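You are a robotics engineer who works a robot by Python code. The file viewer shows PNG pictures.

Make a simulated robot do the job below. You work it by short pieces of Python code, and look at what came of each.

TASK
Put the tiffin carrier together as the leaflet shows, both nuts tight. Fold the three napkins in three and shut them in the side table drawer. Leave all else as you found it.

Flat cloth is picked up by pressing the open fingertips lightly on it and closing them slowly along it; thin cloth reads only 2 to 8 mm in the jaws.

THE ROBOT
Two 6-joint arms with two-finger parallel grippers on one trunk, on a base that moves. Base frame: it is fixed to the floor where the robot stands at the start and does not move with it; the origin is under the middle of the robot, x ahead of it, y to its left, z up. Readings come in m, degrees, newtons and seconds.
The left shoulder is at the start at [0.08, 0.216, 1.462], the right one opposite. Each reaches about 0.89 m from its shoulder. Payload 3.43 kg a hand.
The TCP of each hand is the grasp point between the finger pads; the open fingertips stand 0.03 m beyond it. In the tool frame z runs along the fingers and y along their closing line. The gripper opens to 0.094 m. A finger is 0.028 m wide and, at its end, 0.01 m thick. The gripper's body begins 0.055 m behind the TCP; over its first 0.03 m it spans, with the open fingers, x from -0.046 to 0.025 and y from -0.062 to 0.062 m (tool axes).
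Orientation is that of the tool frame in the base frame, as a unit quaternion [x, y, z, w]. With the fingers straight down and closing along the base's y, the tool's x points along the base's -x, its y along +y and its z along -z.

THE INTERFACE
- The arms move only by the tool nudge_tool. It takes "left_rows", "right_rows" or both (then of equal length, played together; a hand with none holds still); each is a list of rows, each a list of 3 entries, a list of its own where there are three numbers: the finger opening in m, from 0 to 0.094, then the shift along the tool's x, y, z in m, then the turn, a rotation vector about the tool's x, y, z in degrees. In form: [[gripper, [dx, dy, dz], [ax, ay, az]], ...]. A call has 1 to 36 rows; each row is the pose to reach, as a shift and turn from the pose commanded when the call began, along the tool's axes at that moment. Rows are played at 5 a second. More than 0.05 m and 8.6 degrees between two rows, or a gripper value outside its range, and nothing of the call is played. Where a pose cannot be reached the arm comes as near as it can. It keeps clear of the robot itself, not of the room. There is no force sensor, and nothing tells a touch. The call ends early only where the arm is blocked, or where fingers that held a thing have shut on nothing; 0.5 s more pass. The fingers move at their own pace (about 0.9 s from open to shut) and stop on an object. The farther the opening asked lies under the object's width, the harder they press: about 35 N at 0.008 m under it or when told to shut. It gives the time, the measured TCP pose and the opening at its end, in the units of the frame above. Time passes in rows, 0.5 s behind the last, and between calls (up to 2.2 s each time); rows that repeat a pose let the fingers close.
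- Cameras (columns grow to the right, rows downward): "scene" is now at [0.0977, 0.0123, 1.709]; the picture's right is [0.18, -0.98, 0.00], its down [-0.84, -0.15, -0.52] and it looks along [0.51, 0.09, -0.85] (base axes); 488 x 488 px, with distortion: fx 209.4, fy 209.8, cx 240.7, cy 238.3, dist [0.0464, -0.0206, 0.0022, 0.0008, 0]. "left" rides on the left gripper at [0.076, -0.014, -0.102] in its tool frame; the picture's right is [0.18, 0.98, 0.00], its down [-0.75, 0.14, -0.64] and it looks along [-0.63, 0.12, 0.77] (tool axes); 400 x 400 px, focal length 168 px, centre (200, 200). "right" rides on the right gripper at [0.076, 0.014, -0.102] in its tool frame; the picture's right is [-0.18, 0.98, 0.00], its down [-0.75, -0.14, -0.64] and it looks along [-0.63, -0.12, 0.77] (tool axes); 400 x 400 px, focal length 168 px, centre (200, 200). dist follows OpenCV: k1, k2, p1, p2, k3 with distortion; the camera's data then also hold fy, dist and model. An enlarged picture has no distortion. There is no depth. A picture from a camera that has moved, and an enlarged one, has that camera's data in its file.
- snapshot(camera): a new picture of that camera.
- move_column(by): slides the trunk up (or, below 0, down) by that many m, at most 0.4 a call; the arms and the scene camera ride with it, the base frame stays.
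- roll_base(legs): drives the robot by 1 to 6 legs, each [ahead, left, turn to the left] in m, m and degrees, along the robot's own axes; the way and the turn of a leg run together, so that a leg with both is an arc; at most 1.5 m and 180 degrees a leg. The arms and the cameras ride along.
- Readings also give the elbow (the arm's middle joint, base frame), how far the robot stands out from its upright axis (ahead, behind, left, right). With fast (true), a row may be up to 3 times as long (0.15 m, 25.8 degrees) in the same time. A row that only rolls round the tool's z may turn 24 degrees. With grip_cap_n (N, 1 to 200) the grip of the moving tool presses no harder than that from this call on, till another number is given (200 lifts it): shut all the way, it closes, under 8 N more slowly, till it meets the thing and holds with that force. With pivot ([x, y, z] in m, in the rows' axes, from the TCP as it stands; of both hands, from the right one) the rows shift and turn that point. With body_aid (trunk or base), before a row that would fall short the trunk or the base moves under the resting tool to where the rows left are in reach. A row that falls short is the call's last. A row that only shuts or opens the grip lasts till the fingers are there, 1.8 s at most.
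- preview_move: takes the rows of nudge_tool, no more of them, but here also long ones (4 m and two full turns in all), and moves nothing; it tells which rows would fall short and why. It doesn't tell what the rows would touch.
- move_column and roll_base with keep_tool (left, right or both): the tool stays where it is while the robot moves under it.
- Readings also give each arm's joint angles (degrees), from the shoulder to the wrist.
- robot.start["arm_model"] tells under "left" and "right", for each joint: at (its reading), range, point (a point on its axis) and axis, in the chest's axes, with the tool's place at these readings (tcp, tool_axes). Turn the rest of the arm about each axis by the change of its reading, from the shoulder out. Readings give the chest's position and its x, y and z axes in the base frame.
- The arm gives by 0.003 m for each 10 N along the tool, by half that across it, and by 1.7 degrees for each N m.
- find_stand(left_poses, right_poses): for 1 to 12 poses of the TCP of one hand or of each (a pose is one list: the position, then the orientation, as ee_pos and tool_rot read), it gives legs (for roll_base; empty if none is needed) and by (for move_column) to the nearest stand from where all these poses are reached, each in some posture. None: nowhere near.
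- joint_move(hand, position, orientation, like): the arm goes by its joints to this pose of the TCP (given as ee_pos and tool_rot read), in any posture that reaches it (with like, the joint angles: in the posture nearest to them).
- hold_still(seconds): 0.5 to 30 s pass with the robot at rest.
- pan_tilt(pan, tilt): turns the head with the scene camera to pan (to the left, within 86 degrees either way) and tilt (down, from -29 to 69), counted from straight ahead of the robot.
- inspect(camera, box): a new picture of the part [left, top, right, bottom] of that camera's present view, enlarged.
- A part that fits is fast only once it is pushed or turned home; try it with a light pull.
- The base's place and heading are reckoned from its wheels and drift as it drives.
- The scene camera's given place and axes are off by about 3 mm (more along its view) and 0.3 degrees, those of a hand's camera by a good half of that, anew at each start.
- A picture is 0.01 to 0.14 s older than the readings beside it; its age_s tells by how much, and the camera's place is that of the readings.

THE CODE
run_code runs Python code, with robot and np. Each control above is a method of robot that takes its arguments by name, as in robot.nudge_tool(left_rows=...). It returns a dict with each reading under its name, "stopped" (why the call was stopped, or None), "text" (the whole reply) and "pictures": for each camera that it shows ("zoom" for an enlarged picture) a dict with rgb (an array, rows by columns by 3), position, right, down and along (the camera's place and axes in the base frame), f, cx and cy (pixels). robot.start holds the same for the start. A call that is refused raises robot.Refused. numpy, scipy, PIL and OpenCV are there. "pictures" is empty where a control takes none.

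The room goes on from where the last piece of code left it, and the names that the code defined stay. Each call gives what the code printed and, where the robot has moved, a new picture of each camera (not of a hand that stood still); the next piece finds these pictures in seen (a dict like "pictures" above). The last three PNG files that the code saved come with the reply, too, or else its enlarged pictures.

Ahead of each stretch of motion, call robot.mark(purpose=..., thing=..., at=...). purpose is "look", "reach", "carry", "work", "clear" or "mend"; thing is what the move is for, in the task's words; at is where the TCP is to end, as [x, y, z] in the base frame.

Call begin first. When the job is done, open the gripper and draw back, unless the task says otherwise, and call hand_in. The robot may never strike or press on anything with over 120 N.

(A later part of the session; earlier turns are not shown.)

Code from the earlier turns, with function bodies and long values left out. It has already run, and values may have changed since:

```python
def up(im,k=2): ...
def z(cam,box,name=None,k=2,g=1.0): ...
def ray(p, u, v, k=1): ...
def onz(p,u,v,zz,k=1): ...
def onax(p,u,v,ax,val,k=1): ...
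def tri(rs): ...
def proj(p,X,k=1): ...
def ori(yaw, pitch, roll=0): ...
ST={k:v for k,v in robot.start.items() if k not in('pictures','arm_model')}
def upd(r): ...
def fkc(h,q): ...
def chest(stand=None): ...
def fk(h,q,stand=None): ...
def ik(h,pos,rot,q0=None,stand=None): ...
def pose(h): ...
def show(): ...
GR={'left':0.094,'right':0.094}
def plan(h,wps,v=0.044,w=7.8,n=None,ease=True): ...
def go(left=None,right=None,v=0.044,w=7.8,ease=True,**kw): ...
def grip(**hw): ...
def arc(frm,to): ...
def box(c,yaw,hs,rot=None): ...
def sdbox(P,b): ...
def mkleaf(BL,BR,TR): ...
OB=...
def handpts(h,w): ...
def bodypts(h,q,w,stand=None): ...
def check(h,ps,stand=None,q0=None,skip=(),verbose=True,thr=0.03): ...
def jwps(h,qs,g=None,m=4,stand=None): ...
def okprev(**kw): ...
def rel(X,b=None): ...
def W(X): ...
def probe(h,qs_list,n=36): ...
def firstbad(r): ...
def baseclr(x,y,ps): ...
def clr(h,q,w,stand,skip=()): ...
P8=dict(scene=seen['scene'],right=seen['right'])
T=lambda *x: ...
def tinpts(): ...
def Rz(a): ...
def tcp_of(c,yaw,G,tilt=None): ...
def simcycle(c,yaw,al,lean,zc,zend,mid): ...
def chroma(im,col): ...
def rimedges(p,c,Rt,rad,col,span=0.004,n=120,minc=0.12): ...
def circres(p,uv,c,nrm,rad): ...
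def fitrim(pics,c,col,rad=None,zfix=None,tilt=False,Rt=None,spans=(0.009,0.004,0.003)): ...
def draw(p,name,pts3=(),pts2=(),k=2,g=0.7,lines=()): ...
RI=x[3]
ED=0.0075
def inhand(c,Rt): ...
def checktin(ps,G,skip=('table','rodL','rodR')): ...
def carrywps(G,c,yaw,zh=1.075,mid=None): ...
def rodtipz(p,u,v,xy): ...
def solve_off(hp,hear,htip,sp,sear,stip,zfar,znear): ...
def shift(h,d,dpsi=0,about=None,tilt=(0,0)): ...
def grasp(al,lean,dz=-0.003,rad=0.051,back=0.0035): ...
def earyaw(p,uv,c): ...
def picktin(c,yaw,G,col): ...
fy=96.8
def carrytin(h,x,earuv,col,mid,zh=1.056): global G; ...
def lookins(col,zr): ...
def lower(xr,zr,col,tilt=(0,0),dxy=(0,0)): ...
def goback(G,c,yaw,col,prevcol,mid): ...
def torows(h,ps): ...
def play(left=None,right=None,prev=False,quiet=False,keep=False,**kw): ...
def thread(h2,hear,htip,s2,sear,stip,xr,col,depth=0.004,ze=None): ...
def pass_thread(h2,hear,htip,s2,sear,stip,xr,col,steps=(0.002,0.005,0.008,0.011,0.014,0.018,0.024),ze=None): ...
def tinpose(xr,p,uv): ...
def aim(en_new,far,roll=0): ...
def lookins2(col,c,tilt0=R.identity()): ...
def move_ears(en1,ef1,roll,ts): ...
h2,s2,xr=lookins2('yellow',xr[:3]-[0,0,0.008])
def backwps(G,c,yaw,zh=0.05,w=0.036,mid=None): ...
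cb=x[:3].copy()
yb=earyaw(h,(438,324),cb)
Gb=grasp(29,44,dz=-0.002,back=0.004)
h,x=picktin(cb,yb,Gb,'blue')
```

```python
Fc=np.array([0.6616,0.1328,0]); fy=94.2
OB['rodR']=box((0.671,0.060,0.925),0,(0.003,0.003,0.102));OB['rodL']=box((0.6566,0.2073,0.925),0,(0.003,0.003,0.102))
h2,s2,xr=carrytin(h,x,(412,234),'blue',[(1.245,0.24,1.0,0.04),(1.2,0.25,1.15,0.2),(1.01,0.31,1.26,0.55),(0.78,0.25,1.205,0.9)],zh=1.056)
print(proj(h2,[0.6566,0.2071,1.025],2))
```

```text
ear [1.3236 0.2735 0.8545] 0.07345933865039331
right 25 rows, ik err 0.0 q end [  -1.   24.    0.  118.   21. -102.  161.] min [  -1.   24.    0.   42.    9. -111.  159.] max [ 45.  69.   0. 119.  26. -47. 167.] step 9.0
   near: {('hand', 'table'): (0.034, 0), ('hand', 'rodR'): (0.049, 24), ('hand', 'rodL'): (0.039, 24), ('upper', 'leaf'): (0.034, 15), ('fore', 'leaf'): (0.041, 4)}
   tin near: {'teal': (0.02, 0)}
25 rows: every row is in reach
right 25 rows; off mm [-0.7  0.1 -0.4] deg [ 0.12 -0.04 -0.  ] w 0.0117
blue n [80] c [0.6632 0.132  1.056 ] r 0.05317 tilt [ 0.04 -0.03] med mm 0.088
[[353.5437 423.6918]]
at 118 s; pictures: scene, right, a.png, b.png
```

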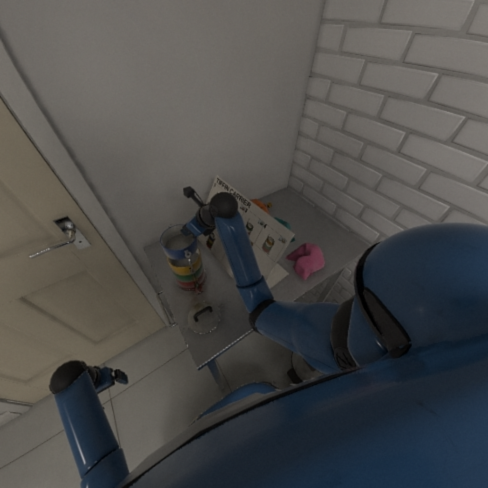

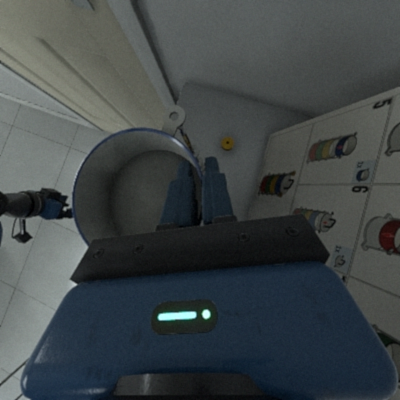

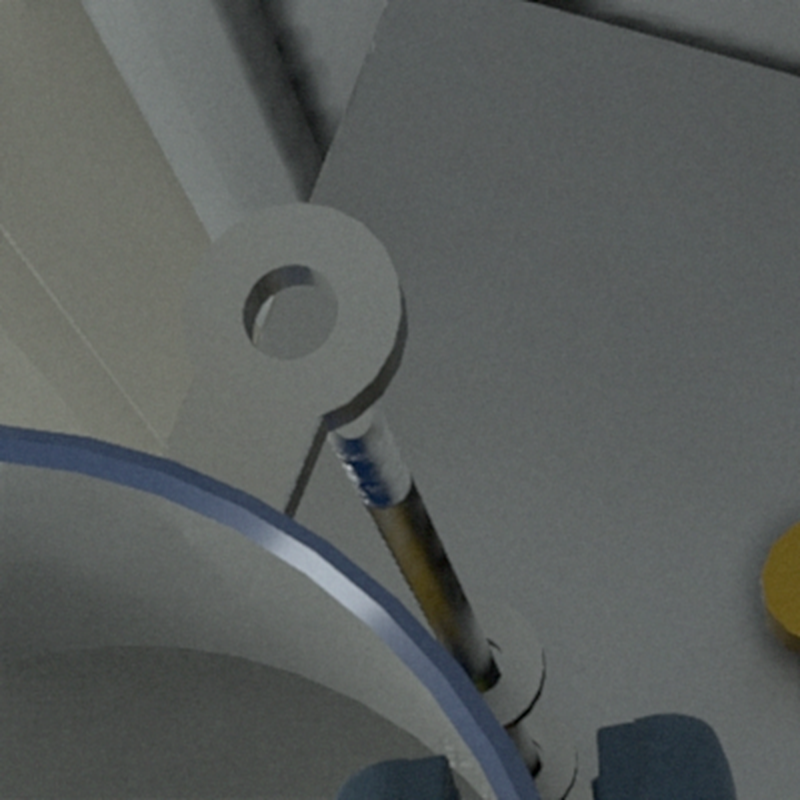

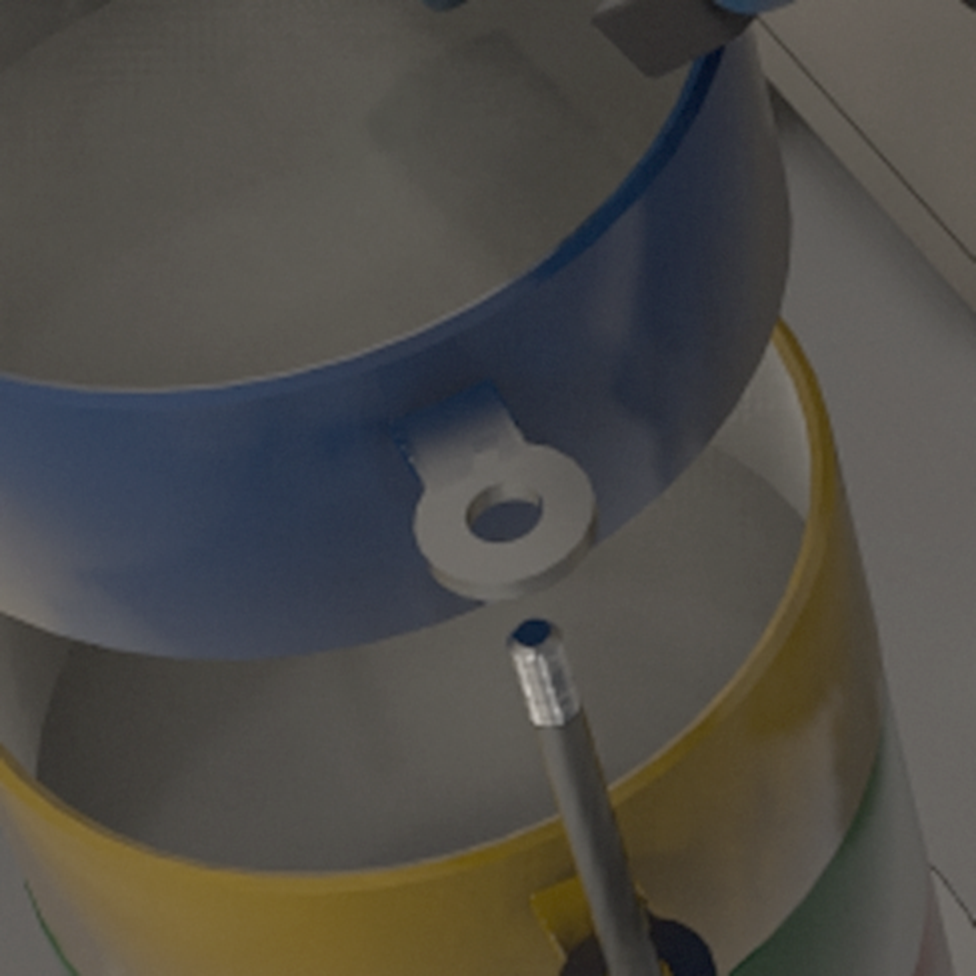

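```python
def thread(h2,hear,htip,s2,sear,stip,xr,col,depth=0.004,ze=None):
    ze=xr[2]-ED if ze is None else ze
    d,dpsi,zt,ef,en=solve_off(h2,hear,htip,s2,sear,stip,ze,ze)
    if np.linalg.norm(d[:2])>0.009 or abs(dpsi)>4 or abs(zt-1.025)>0.005: return None
    tl=-np.degrees(xr[4:6])*0.7
    p1,o=shift('right',[d[0],d[1],d[2]],dpsi,about=(ef+en)/2,tilt=tl)
    p0,_=pose('right'); g=GR['right']
    play(right=[(np.r_[p1[:2],(p0[2]+p1[2]+0.008)/2],o,g)]+[(p1+[0,0,k],o,g) for k in(0.007,0.003,0.0,-depth)])
    return lookins2(col,xr[:3]+d-[0,0,depth])
h2,s2,xr=thread(h2,(290,312),(352,420),s2,(505,513),(533,633),xr,'blue',depth=0.004)
```

```text
ears [0.6579 0.2053 1.0485] [0.6731 0.0625 1.0485] zt 1.0241 far mm [ -2.1   2.4 -24.4] near mm [ -0.7   2.5 -24.4] dpsi 0.54
right 5 rows; off mm [ 0.8 -0.3  0.1] deg [-0.41  0.11 -0.07] w 0.0117
blue n [77] c [0.6619 0.1343 1.0275] r 0.05317 tilt [-0.91 -0.19] med mm 0.075
at 119 s; pictures: scene, right, a.png, b.png
```

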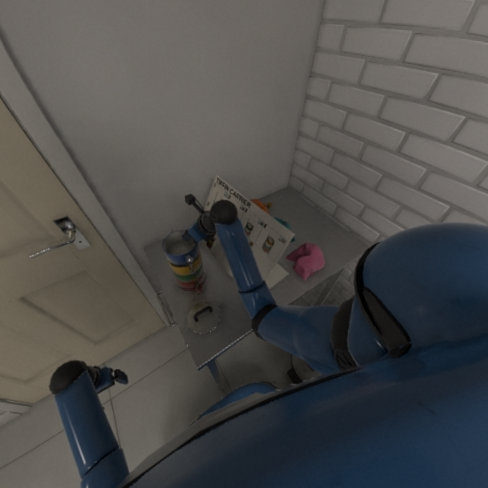

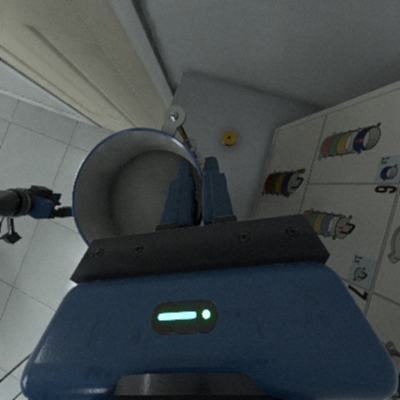

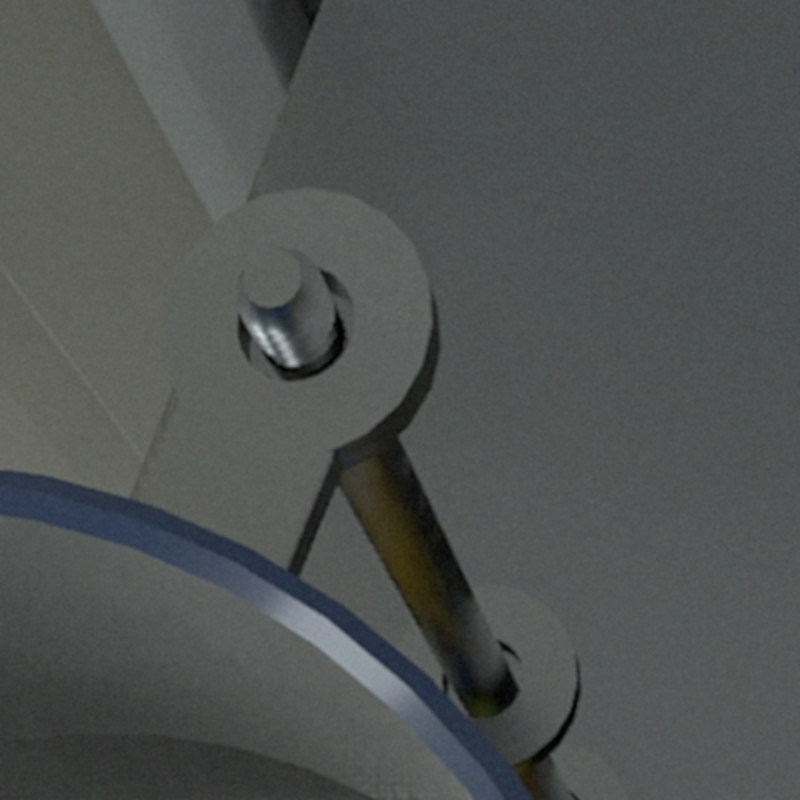

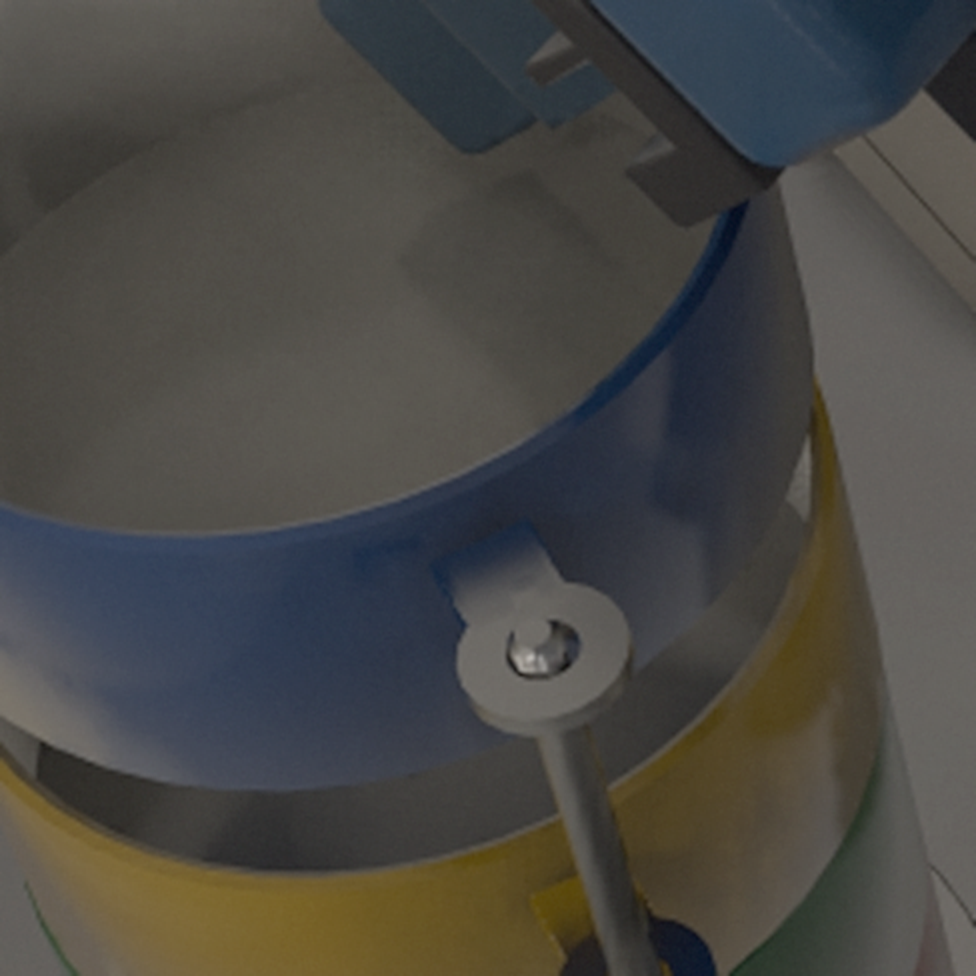

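```python
p,o=shift('right',[-0.0001,-0.0001,0],-0.3,about=[0.6566,0.2073,1.02],tilt=(0.5,0.1))
robot.mark(purpose='carry',thing='blue tin',at=(p-[0,0,0.022]).tolist())
play(right=[(p-[0,0,k],o,0) for k in(0.001,0.004,0.007,0.010,0.013,0.016)])
e=pose('right')[0][2]-(p[2]-0.016)
h2,s2,xr=lookins2('blue',xr[:3]-[0,0,0.016])
if e<0.0012 and abs(xr[4])<0.025 and abs(xr[5])<0.025:
    p,o=shift('right',[0,0,1.0035-xr[2]])
    play(right=[(p+[0,0,0.003],o,0),(p,o,0)])
    h=z('right',[40,40,300,300],'a.png',g=0.7); x,E=fitrim([h],Fc+[0,0,1.005],'blue',rad=RI,tilt=True)
    z('scene',[155,220,225,295],'b.png',g=0.6)
```

```text
right 6 rows; off mm [-0.1 -0.3  0. ] deg [ 0.12 -0.01  0.35] w 0.0117
blue n [77] c [0.6616 0.1338 1.0106] r 0.05317 tilt [-0.34  0.15] med mm 0.098
right 2 rows; off mm [-0.1  0.2  4. ] deg [-0.07 -0.13  0.03] w 0.0117
blue n [81] c [0.6619 0.1339 1.0079] r 0.05317 tilt [-0.2   0.38] med mm 0.08
at 122 s; pictures: scene, right, a.png, b.png
```

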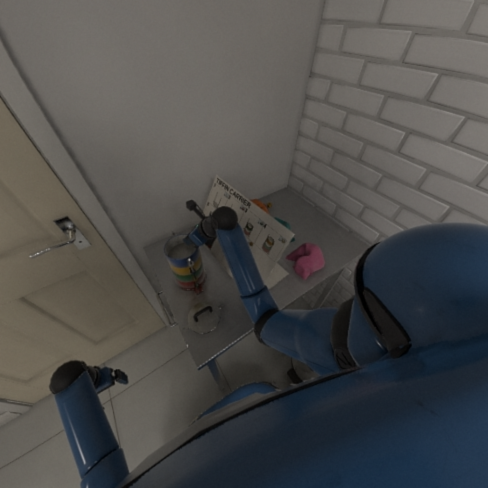

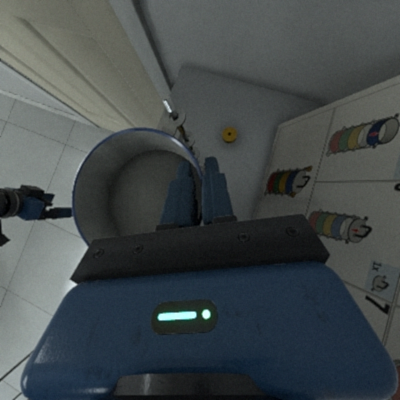

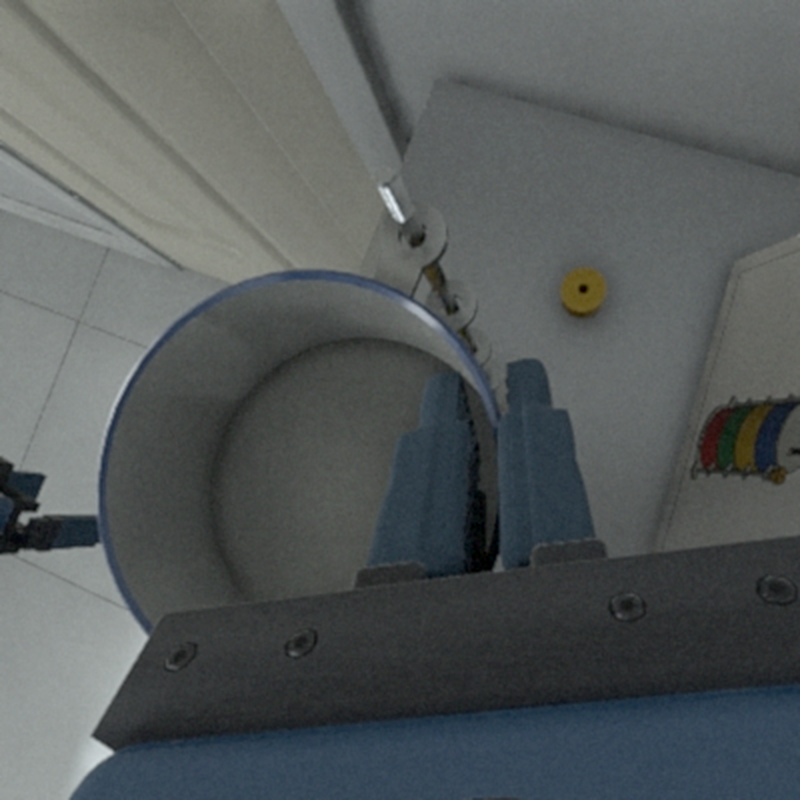

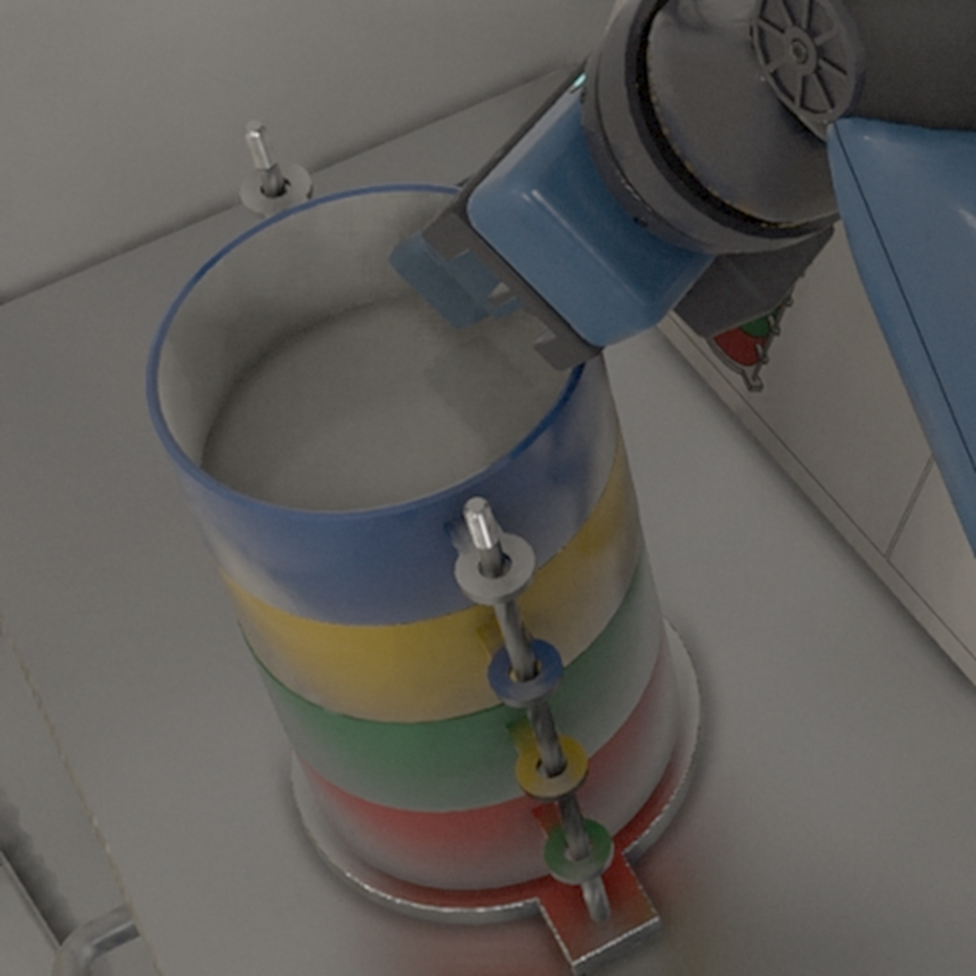

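```python
NUT2=np.array([1.1774,0.3605,0.839])
OB['stack']=box((0.6618,0.1335,0.915),0,(0.056,0.056,0.095))
OB['strut']=box((0.93,0.15,0.90),11.4,(0.05,0.14,0.08))
def nutpose(yaw,lean,roll=180,nut=NUT2):
    t=np.radians(lean); return np.r_[nut[:2]-Rz(yaw).apply([0.03*np.sin(t)-0.014*np.cos(t)+0.002,0,0])[:2],0.8235+0.03*np.cos(t)+0.014*np.sin(t)],ori(yaw,lean,roll)
def clrs(h,q,w,stand,skip=()):
    o={}
    for part,P in bodypts(h,q,w,stand).items():
        for n,b in OB.items():
            if n in skip or (n=='table' and part=='hand'): continue
            d=(sdbox(P[:,:3],b)-P[:,3]).min()
            if d<0.04:o[part+'-'+n]=round(float(d),3)
    return o
for st in[(0.6035,-0.455,92.8),(0.6035,-0.452,88),(0.6,-0.452,84)]:
  for zc in(0.98,1.03,1.08,1.13):
    res=[]
    for yaw in range(65,125,5):
        for pit in(40,45,50,55,60,65):
            p,o=nutpose(yaw,pit); q,e=ik('right',p,o,[30,60,0,30,30,-50,130],st+(zc,))
            if e<5e-4 and q[3]>7:
                c=clrs('right',q,0.045,st+(zc,)); hard=min([v for k,v in c.items() if not any(n in k for n in('teal','orange','pink'))]+[0.04])
                res.append((hard,yaw,pit,q.round(0).tolist(),c))
    res.sort(key=lambda r:-r[0]); print(st,zc,len(res))
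    for r_ in res[:2]: print('    ',r_)
```

```text
(0.6035, -0.455, 92.8) 0.98 38
     (0.033, 105, 60, [41.0, 73.0, 0.0, 30.0, 48.0, -67.0, 123.0], {'hand-teal': -0.005, 'hand-orange': 0.003, 'upper-table': 0.035, 'upper-pink': -0.02, 'fore-table': 0.033, 'fore-pink': -0.032, 'fore-teal': 0.005, 'fore-strut': 0.039})
     (0.032, 105, 55, [40.0, 80.0, 0.0, 20.0, 45.0, -66.0, 122.0], {'hand-teal': -0.006, 'hand-orange': 0.002, 'upper-pink': 0.014, 'fore-pink': -0.0, 'fore-teal': 0.027, 'fore-strut': 0.032})
(0.6035, -0.455, 92.8) 1.03 40
     (0.039, 105, 60, [41.0, 71.0, 0.0, 26.0, 51.0, -63.0, 117.0], {'hand-teal': -0.005, 'hand-orange': 0.003, 'upper-pink': 0.013, 'fore-pink': -0.007, 'fore-teal': 0.018, 'fore-strut': 0.039})
     (0.036, 105, 65, [41.0, 68.0, 0.0, 31.0, 56.0, -62.0, 115.0], {'hand-teal': -0.006, 'hand-orange': 0.003, 'upper-pink': -0.006, 'fore-table': 0.036, 'fore-pink': -0.029, 'fore-teal': 0.001})
(0.6035, -0.455, 92.8) 1.08 37
     (0.036, 100, 65, [40.0, 61.0, 0.0, 35.0, 54.0, -56.0, 118.0], {'hand-teal': -0.016, 'hand-orange': 0.002, 'upper-pink': 0.012, 'fore-pink': -0.021, 'fore-teal': 0.004, 'fore-strut': 0.036})
     (0.035, 105, 65, [41.0, 72.0, 0.0, 12.0, 63.0, -55.0, 101.0], {'hand-teal': -0.006, 'hand-orange': 0.003, 'upper-leaf': 0.035, 'fore-pink': 0.019, 'fore-teal': 0.023})
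(0.6035, -0.455, 92.8) 1.13 30
     (0.028, 100, 65, [40.0, 65.0, 0.0, 19.0, 62.0, -49.0, 104.0], {'hand-teal': -0.016, 'hand-orange': 0.002, 'upper-leaf': 0.028, 'fore-leaf': 0.038, 'fore-pink': 0.021, 'fore-teal': 0.021, 'fore-strut': 0.036})
     (0.027, 95, 65, [39.0, 57.0, 0.0, 35.0, 53.0, -48.0, 118.0], {'hand-teal': -0.018, 'hand-orange': -0.006, 'upper-leaf': 0.038, 'fore-pink': -0.004, 'fore-teal': 0.01, 'fore-strut': 0.027})
(0.6035, -0.452, 88) 0.98 31
     (0.04, 105, 60, [35.0, 80.0, 0.0, 17.0, 50.0, -62.0, 118.0], {'hand-teal': -0.005, 'hand-orange': 0.003, 'upper-pink': 0.014, 'fore-pink': -0.005, 'fore-teal': 0.019})
     (0.031, 100, 55, [33.0, 76.0, 0.0, 27.0, 40.0, -65.0, 131.0], {'hand-teal': -0.016, 'hand-orange': 0.0, 'upper-pink': -0.001, 'fore-pink': -0.014, 'fore-teal': 0.02, 'fore-strut': 0.031})
(0.6035, -0.452, 88) 1.03 32
     (0.04, 105, 65, [35.0, 73.0, 0.0, 19.0, 58.0, -57.0, 110.0], {'hand-teal': -0.006, 'hand-orange': 0.003, 'upper-pink': 0.024, 'fore-pink': -0.005, 'fore-teal': 0.012})
     (0.036, 100, 60, [34.0, 69.0, 0.0, 32.0, 46.0, -60.0, 125.0], {'hand-teal': -0.016, 'hand-orange': 0.001, 'upper-pink': 0.003, 'fore-pink': -0.019, 'fore-teal': 0.013, 'fore-strut': 0.036})
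(0.6035, -0.452, 88) 1.08 29
     (0.04, 100, 65, [34.0, 65.0, 0.0, 27.0, 56.0, -52.0, 114.0], {'hand-teal': -0.016, 'hand-orange': 0.002, 'upper-pink': 0.029, 'fore-pink': -0.006, 'fore-teal': 0.01})
     (0.036, 100, 60, [34.0, 69.0, 0.0, 21.0, 51.0, -53.0, 117.0], {'hand-teal': -0.016, 'hand-orange': 0.001, 'upper-leaf': 0.039, 'fore-pink': 0.018, 'fore-teal': 0.029, 'fore-strut': 0.036})
(0.6035, -0.452, 88) 1.13 24
     (0.032, 95, 65, [33.0, 61.0, 0.0, 27.0, 56.0, -45.0, 114.0], {'hand-teal': -0.018, 'hand-orange': -0.006, 'upper-leaf': 0.037, 'fore-pink': 0.011, 'fore-teal': 0.015, 'fore-strut': 0.032})
     (0.025, 95, 60, [32.0, 65.0, 0.0, 22.0, 50.0, -46.0, 118.0], {'hand-teal': -0.016, 'hand-orange': -0.006, 'upper-leaf': 0.025, 'fore-leaf': 0.035, 'fore-pink': 0.033, 'fore-teal': 0.031, 'fore-strut': 0.028})
(0.6, -0.452, 84) 0.98 23
     (0.04, 100, 60, [29.0, 78.0, 0.0, 20.0, 46.0, -58.0, 124.0], {'hand-teal': -0.016, 'hand-orange': 0.001, 'upper-pink': 0.012, 'fore-pink': -0.011, 'fore-teal': 0.017, 'fore-strut': 0.04})
     (0.026, 95, 55, [27.0, 77.0, 0.0, 25.0, 36.0, -60.0, 136.0], {'hand-teal': -0.013, 'hand-orange': -0.006, 'upper-pink': 0.01, 'fore-pink': -0.01, 'fore-teal': 0.024, 'fore-strut': 0.026})
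(0.6, -0.452, 84) 1.03 24
     (0.04, 100, 65, [29.0, 71.0, 0.0, 23.0, 54.0, -53.0, 117.0], {'hand-teal': -0.016, 'hand-orange': 0.002, 'upper-pink': 0.02, 'fore-pink': -0.014, 'fore-teal': 0.007})
     (0.031, 95, 60, [28.0, 69.0, 0.0, 31.0, 42.0, -55.0, 131.0], {'hand-teal': -0.016, 'hand-orange': -0.006, 'upper-pink': 0.012, 'fore-pink': -0.018, 'fore-teal': 0.014, 'fore-strut': 0.031})
(0.6, -0.452, 84) 1.08 23
     (0.035, 95, 65, [28.0, 65.0, 0.0, 28.0, 52.0, -47.0, 120.0], {'hand-teal': -0.018, 'hand-orange': -0.006, 'upper-pink': 0.035, 'fore-pink': -0.007, 'fore-teal': 0.01, 'fore-strut': 0.035})
     (0.031, 95, 60, [28.0, 70.0, 0.0, 20.0, 47.0, -48.0, 122.0], {'hand-teal': -0.016, 'hand-orange': -0.006, 'upper-leaf': 0.036, 'fore-pink': 0.02, 'fore-teal': 0.03, 'fore-strut': 0.031})
(0.6, -0.452, 84) 1.13 16
     (0.027, 90, 65, [27.0, 62.0, 0.0, 25.0, 53.0, -38.0, 119.0], {'hand-teal': -0.014, 'hand-orange': -0.013, 'upper-leaf': 0.035, 'fore-pink': 0.015, 'fore-teal': 0.009, 'fore-strut': 0.027})
     (0.019, 85, 65, [26.0, 57.0, 0.0, 35.0, 42.0, -37.0, 132.0], {'hand-teal': -0.016, 'hand-orange': -0.019, 'upper-leaf': 0.038, 'fore-pink': -0.001, 'fore-teal': 0.007, 'fore-strut': 0.019})
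at 122 s; pictures: none, as the robot has not moved
```

```python
base_=(0.6035,-0.455,92.8)
zc=1.065
for yaw,pit in[(100,55),(103,55),(100,52),(105,55),(102,58),(97,52)]:
    p,o=nutpose(yaw,pit); q,e=ik('right',p,o,[40,70,0,20,45,-60,125],base_+(zc,)); print(yaw,pit,round(e,4),q.round(0),clrs('right',q,0.045,base_+(zc,)))
# entry pose at low trunk
pe=np.array([1.255,0.285,0.93]); oe=ori(88,55,180)
qe,e=ik('right',pe,oe,[45,70,0,20,45,-60,125],base_+(zc,)); print(qe.round(0),e)
for zz in np.linspace(zc,1.29,6): print(round(zz,3),clrs('right',qe,0.05,base_+(zz,)))
r=robot.find_stand(right_poses=[list(nutpose(103,55)[0])+list(nutpose(103,55)[1].as_quat())]); print(r['text'])
for zc2 in(1.35,1.465):
  for yaw in(100,120):
    p,o=nutpose(yaw,55,nut=np.array([0.755,-0.10,0.839])); q,e=ik('right',p,o,[10,-20,0,100,30,-30,140],base_+(zc2,)); print(zc2,yaw,round(e,4),q.round(0),clrs('right',q,0.045,base_+(zc2,)))
```

```text
100 55 0.0 [ 39.  68.   0.  29.  43. -61. 125.] {'hand-teal': -0.016, 'hand-orange': 0.0, 'upper-leaf': 0.033, 'upper-pink': 0.032, 'fore-pink': 0.009, 'fore-teal': 0.033, 'fore-strut': 0.025}
103 55 0.0001 [ 39.  76.   0.  12.  48. -57. 115.] {'hand-teal': -0.011, 'hand-orange': 0.003, 'upper-leaf': 0.022, 'fore-leaf': 0.032, 'fore-strut': 0.03}
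100 52 0.0 [ 38.  72.   0.  23.  40. -60. 125.] {'hand-teal': -0.013, 'hand-orange': -0.0, 'upper-leaf': 0.024, 'fore-leaf': 0.036, 'fore-pink': 0.027, 'fore-strut': 0.022}
105 55 0.0039 [ 40.  76.   0.  12.  49. -58. 113.] {'hand-teal': -0.009, 'hand-orange': 0.001, 'upper-leaf': 0.023, 'fore-leaf': 0.033, 'fore-strut': 0.032}
102 58 0.0 [ 40.  68.   0.  27.  48. -60. 120.] {'hand-teal': -0.012, 'hand-orange': 0.003, 'upper-leaf': 0.038, 'upper-pink': 0.03, 'fore-pink': 0.006, 'fore-teal': 0.027, 'fore-strut': 0.032}
97 52 0.0 [ 38.  68.   0.  31.  37. -62. 131.] {'hand-teal': -0.012, 'hand-orange': -0.003, 'upper-leaf': 0.028, 'upper-pink': 0.032, 'fore-pink': 0.011, 'fore-teal': 0.037, 'fore-strut': 0.017}
[ 45.  65.   0.  49.  34. -71. 142.] 3.935295869240637e-13
1.065 {'upper-pink': 0.015, 'fore-pink': 0.018}
1.11 {}
1.155 {}
1.2 {'upper-leaf': 0.035}
1.245 {}
1.29 {}
legs: None
by: None
1.35 100 0.0105 [ -6. -43.   0. 123.   8. -25. 172.] {}
1.35 120 0.0 [ 21. -39.   0. 122.  51. -52. 111.] {}
1.465 100 0.0083 [ -8. -35.   0.  98.   9.  -7. 172.] {}
1.465 120 0.0 [ 21. -32.   0.  97.  65. -42.  90.] {}
at 122 s; pictures: scene
```

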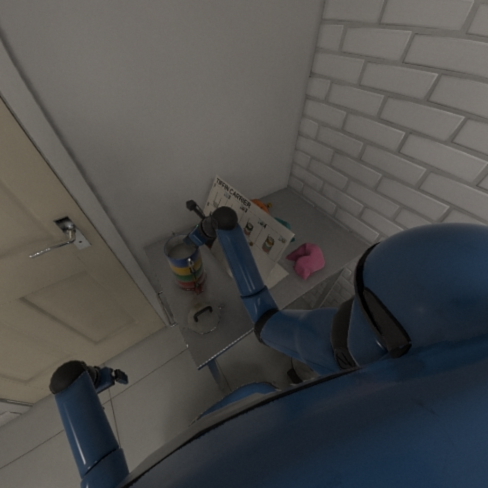

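```python
p0,o0=pose('right')
pe=np.array([1.25,0.29,0.93+0.22]); oe=ori(88,55,180)
def mk():
    p0,o0=pose('right')
    return plan('right',[(np.r_[p0[:2],1.06],o0,0.036),((0.80,0.25,1.20),ori(118,46,180),0.04),((1.02,0.31,1.25),ori(100,50,180),0.045),(pe,oe,0.05)])
ps=mk(); Q,e,wz=check('right',ps,thr=0.05,skip=('stack',))
if okprev(right=ps) and min(v[0] for k,v in wz.items() if k[1]=='leaf')>0.025:
    robot.mark(purpose='clear',thing='blue tin',at=np.r_[p0[:2],1.06].tolist())
    grip(right=0.034)
    robot.mark(purpose='reach',thing='second nut',at=(pe-[0,0,0.22]).tolist())
    play(right=mk())
    z('scene',[155,215,230,300],'b.png',g=0.6)
    h=z('right',[0,0,400,400],'a.png',g=0.6)
    r=upd(robot.move_column(by=-0.22)); print(r['stopped']); show()
    h1=z('right',[0,0,300,300],'c.png',g=0.6)
```

```text
right 19 rows, ik err 0.0 q end [ 44.  65.   0.  49.  34. -70. 142.] min [  -1.   21.    0.   49.   22. -110.  142.] max [ 44.  65.   0. 118.  34. -70. 164.] step 6.0
   near: {('hand', 'rodR'): (0.035, 0), ('hand', 'rodL'): (0.032, 0), ('upper', 'leaf'): (0.022, 11), ('fore', 'leaf'): (0.032, 11)}
19 rows: every row is in reach
at 122 s; pictures: scene
```

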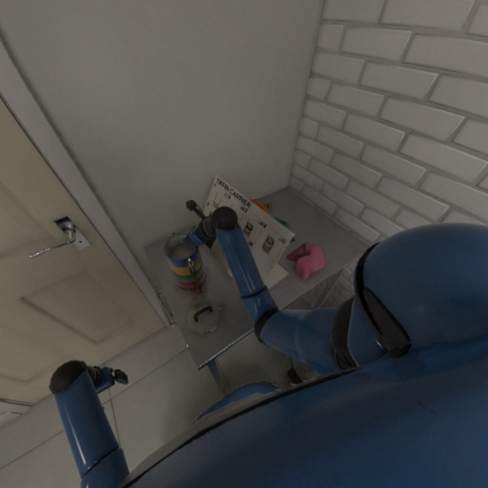

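```python
def mk():
    p0,o0=pose('right')
    return plan('right',[(np.r_[p0[:2],1.06],o0,0.036),((0.82,0.28,1.21),ori(118,46,180),0.04),((1.04,0.34,1.26),ori(100,50,180),0.045),(pe,oe,0.05)])
ps=mk(); Q,e,wz=check('right',ps,thr=0.05,skip=('stack',))
if okprev(right=ps) and min(v[0] for k,v in wz.items() if k[1]=='leaf')>0.025:
    robot.mark(purpose='clear',thing='blue tin',at=np.r_[p0[:2],1.06].tolist())
    grip(right=0.034)
    robot.mark(purpose='reach',thing='second nut',at=(pe-[0,0,0.22]).tolist())
    play(right=mk())
    z('scene',[155,215,230,300],'b.png',g=0.6)
    h=z('right',[0,0,400,400],'a.png',g=0.6)
    r=upd(robot.move_column(by=-0.22)); print(r['stopped']); show()
    h1=z('right',[0,0,300,300],'c.png',g=0.6)
```

```text
right 19 rows, ik err 0.0 q end [ 44.  65.   0.  49.  34. -70. 142.] min [  -1.   22.    0.   49.   22. -109.  142.] max [ 44.  70.   0. 118.  34. -70. 163.] step 6.0
   near: {('hand', 'rodR'): (0.035, 0), ('hand', 'rodL'): (0.032, 0), ('upper', 'leaf'): (0.041, 9)}
19 rows: every row is in reach
{'right': 0.0335} None
right 19 rows; off mm [ 0.7 -4.3 -0.1] deg [ 0.02  0.11 -0.14] w 0.0495
None
left [ 0.2878 -0.0589  0.4743] z [-0.004  0.01  -1.   ] y [-0.999 -0.048  0.004] w 0.094 q [13.6, -2.7, 0.0, 94.1, 0.0, -90.8, -13.7] elb [0.379, -0.367, 0.708]
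right [1.25   0.2865 0.932 ] z [ 0.031  0.818 -0.574] y [ 0.999 -0.038 -0.001] w 0.0495 q [44.4, 64.3, 0.0, 50.8, 33.4, -70.8, 142.5] elb [1.042, -0.108, 0.949]
base [0.6035, -0.4564, 92.8] chest [0.6035, -0.4549, 1.072] out [0.74, 0.36, 0.37, 0.73] t 130.1
at 130 s; pictures: scene, right, left, b.png, a.png, c.png
```

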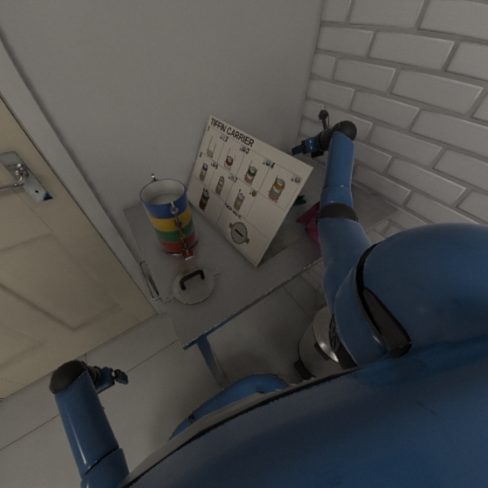

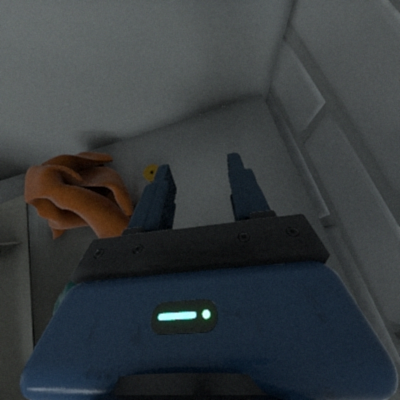

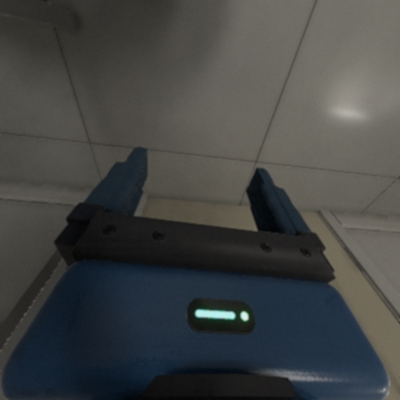

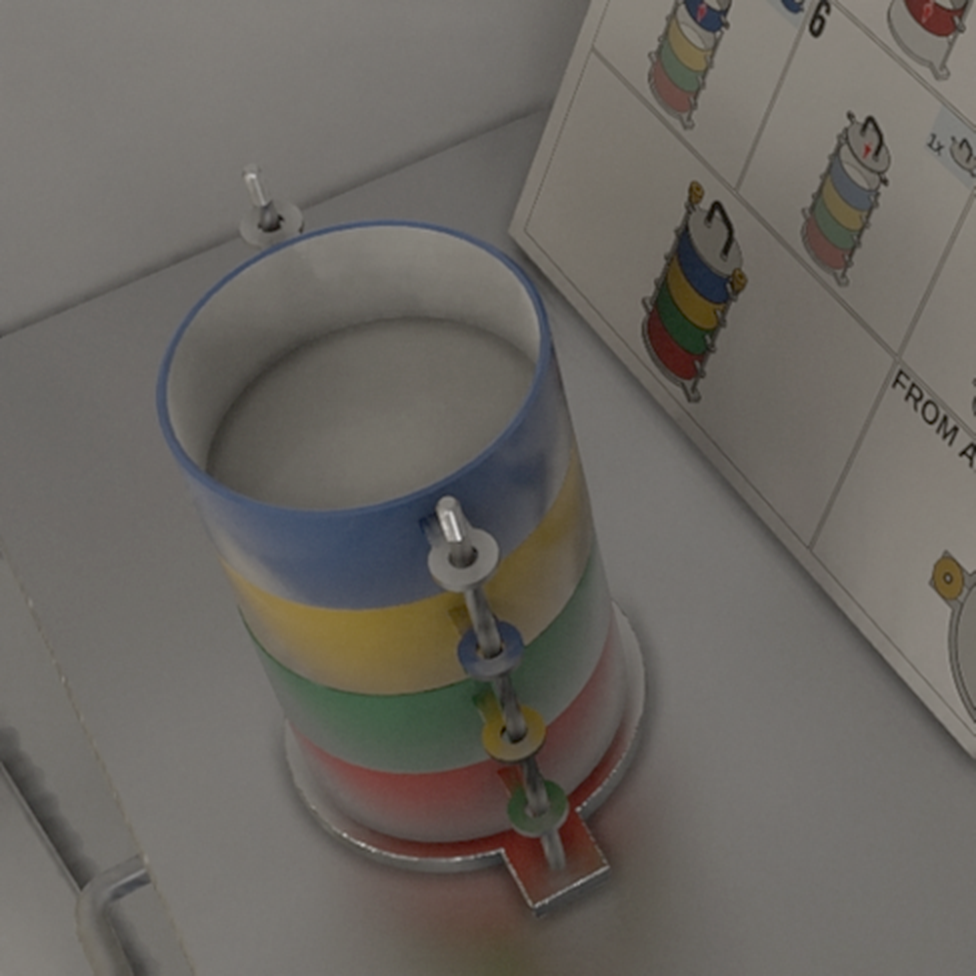

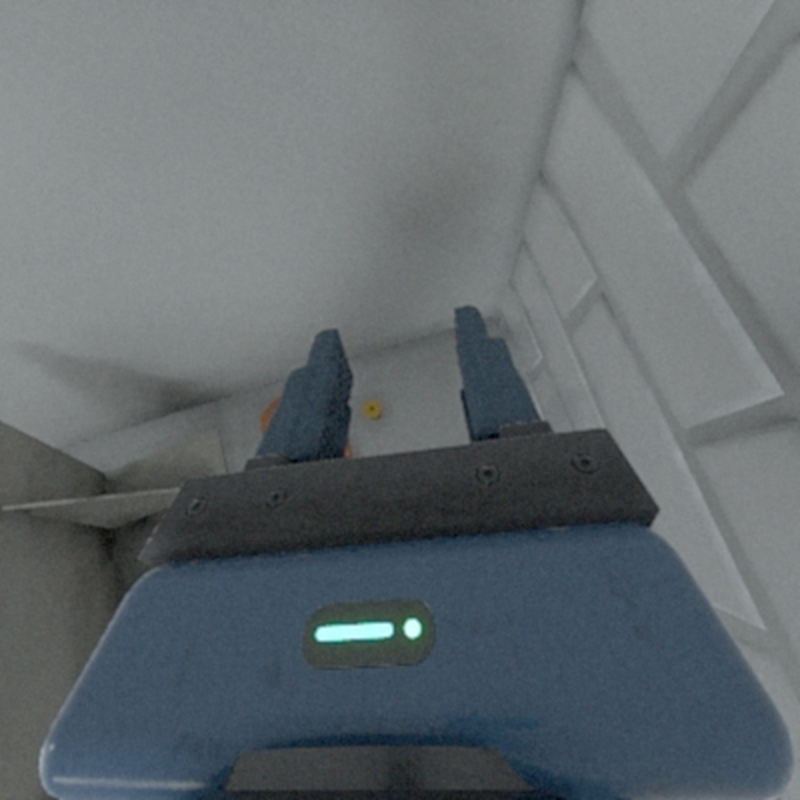

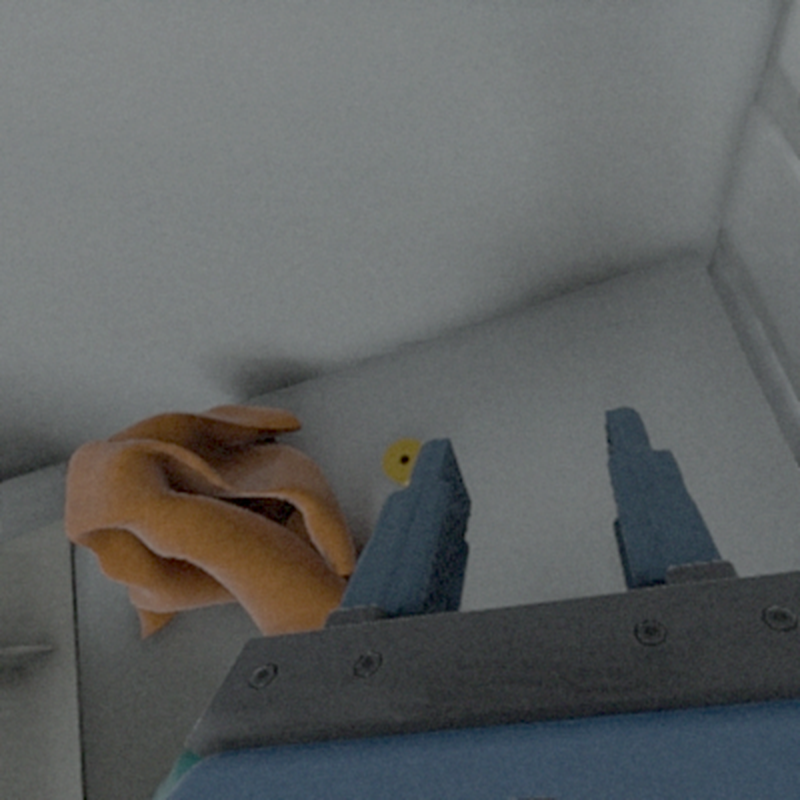

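```python
print(onz(h1,404,459,0.839,2), tri([ray(h1,404,459,2),ray(h,372,409,2),ray(P8['a'],301,316,2)]))
NUT2=onz(h1,404,459,0.839,2)
p,o=nutpose(101,56,nut=NUT2)
d=Rz(101).apply([1,0,0])
ps=plan('right',[(p-0.02*d+[0.012,0,0.03],ori(98,56,180),0.046),(p,o,0.046)],v=0.025); Q,e,wz=check('right',ps,thr=0.04)
if okprev(right=ps):
    robot.mark(purpose='reach',thing='second nut',at=p.tolist())
    play(right=ps); show()
    h=z('right',[110,90,290,270],'a.png',g=0.6)
```

```text
[1.1758 0.3618 0.839 ] (array([1.176 , 0.363 , 0.8374]), [0.0008964466561367458, 0.0007338734150963099, 0.0011760412625412553])
right 7 rows, ik err 0.0 q end [ 39.  69.   0.  26.  45. -59. 122.] min [ 39.  63.   0.  26.  34. -71. 122.] max [ 44.  69.   0.  50.  45. -59. 141.] step 7.0
   near: {('hand', 'table'): (0.003, 6), ('hand', 'teal'): (-0.016, 6), ('hand', 'orange'): (0.0, 6), ('upper', 'leaf'): (0.031, 6), ('upper', 'pink'): (0.012, 2), ('fore', 'pink'): (0.006, 3), ('fore', 'teal'): (0.034, 6), ('fore', 'strut'): (0.027, 6)}
7 rows: every row is in reach
right 7 rows; off mm [ 0.7  0.5 -0.7] deg [ 0.26 -0.03 -0.19] w 0.0464
left [ 0.2879 -0.0587  0.474 ] z [-0.004  0.01  -1.   ] y [-0.999 -0.048  0.004] w 0.094 q [13.6, -2.7, 0.0, 94.1, 0.0, -90.8, -13.7] elb [0.378, -0.366, 0.708]
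right [1.1801 0.3436 0.8512] z [-0.155  0.817 -0.556] y [0.982 0.188 0.001] w 0.0464 q [39.1, 68.6, 0.0, 26.4, 45.4, -59.0, 121.5] elb [1.023, -0.082, 0.974]
base [0.6035, -0.4564, 92.8] chest [0.6036, -0.4547, 1.0719] out [0.81, 0.36, 0.37, 0.7] t 132.1
at 132 s; pictures: scene, right, a.png
```

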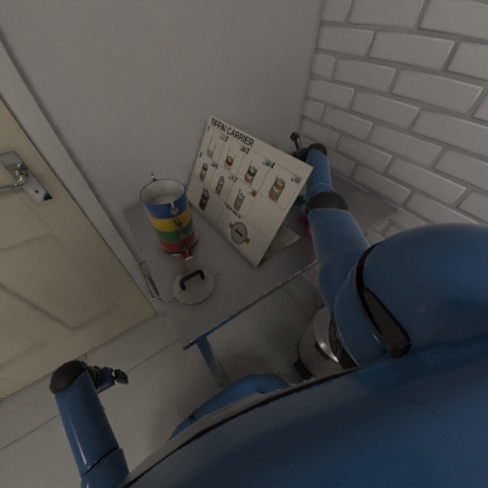

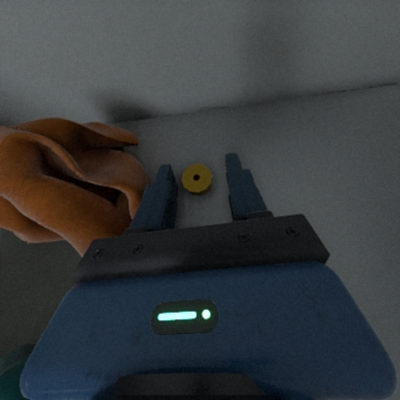

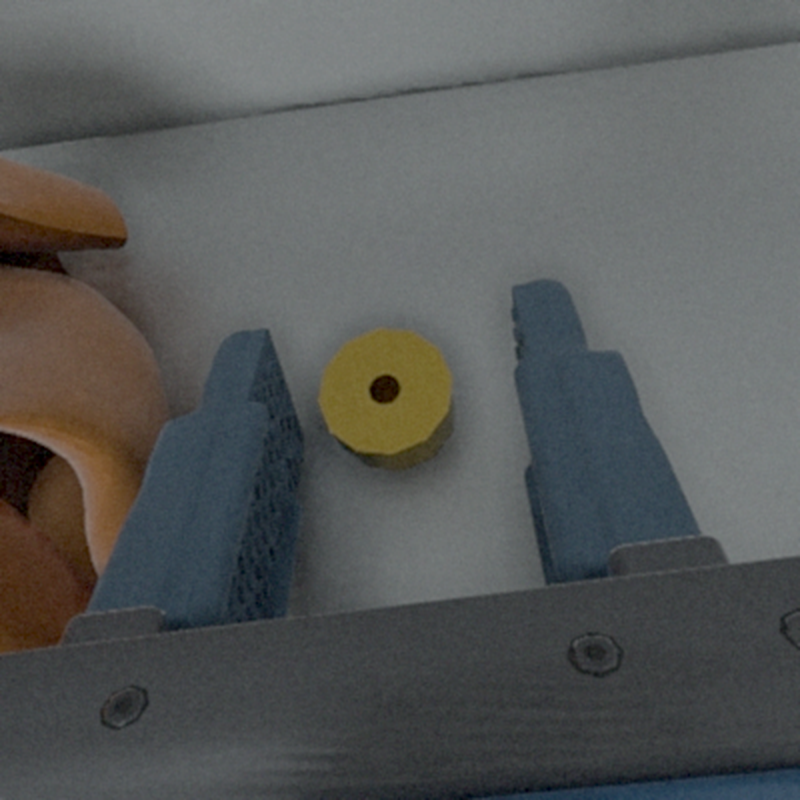

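```python
n=onz(h,385,389,0.839,2); p,o=pose('right'); print(n,'ahead',(n-p)@d,'side',(n-p)@np.cross([0,0,1],d),'dia',np.linalg.norm(onz(h,319,395,0.839,2)-onz(h,452,385,0.839,2)))
grip(right=0.0)
h=z('right',[110,90,290,270],'a.png',g=0.6)
if 0.02<ST['right_gripper_width']<0.03:
    GN=pose('right')
    ps=plan('right',[(p-0.012*d+[0.008,0,0.03],ori(99,56,180)),((1.25,0.29,0.935),ori(88,55,180))],v=0.03); Q,e,wz=check('right',ps,thr=0.04)
    robot.mark(purpose='carry',thing='second nut',at=[0.755,-0.10,0.852])
    play(right=ps)
    r=upd(robot.move_column(by=0.40)); print(r['stopped']); show()
    h=z('right',[110,90,290,270],'b.png',g=0.6)
```

```text
[1.1753 0.3612 0.839 ] ahead 0.018173320684676066 side 0.0013244292461531543 dia 0.026001455852092775
{'right': 0.025} None
right 6 rows, ik err 0.0 q end [ 44.  65.   0.  49.  34. -70. 142.] min [ 39.  65.   0.  32.  34. -70. 125.] max [ 44.  67.   0.  49.  43. -62. 142.] step 7.0
   near: {('hand', 'table'): (0.016, 0), ('hand', 'teal'): (-0.009, 0), ('hand', 'orange'): (0.006, 0), ('upper', 'leaf'): (0.036, 0), ('upper', 'pink'): (0.019, 4), ('fore', 'pink'): (0.012, 0), ('fore', 'teal'): (0.039, 0), ('fore', 'strut'): (0.029, 0)}
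right 6 rows; off mm [-0.2  0.3 -0.2] deg [0.09 0.1  0.04] w 0.025
None
left [ 0.288  -0.0586  0.873 ] z [-0.004  0.01  -1.   ] y [-0.999 -0.048  0.004] w 0.094 q [13.6, -2.7, 0.0, 94.0, 0.0, -90.7, -13.7] elb [0.379, -0.367, 1.108]
right [1.2503 0.2901 1.3339] z [ 0.027  0.82  -0.572] y [ 0.999 -0.034 -0.002] w 0.025 q [44.3, 65.2, 0.0, 49.4, 33.8, -70.3, 142.1] elb [1.043, -0.106, 1.353]
base [0.6035, -0.4563, 92.8] chest [0.6038, -0.4543, 1.4716] out [0.75, 0.36, 0.37, 0.73] t 140.0
at 140 s; pictures: scene, right, left, a.png, b.png
```

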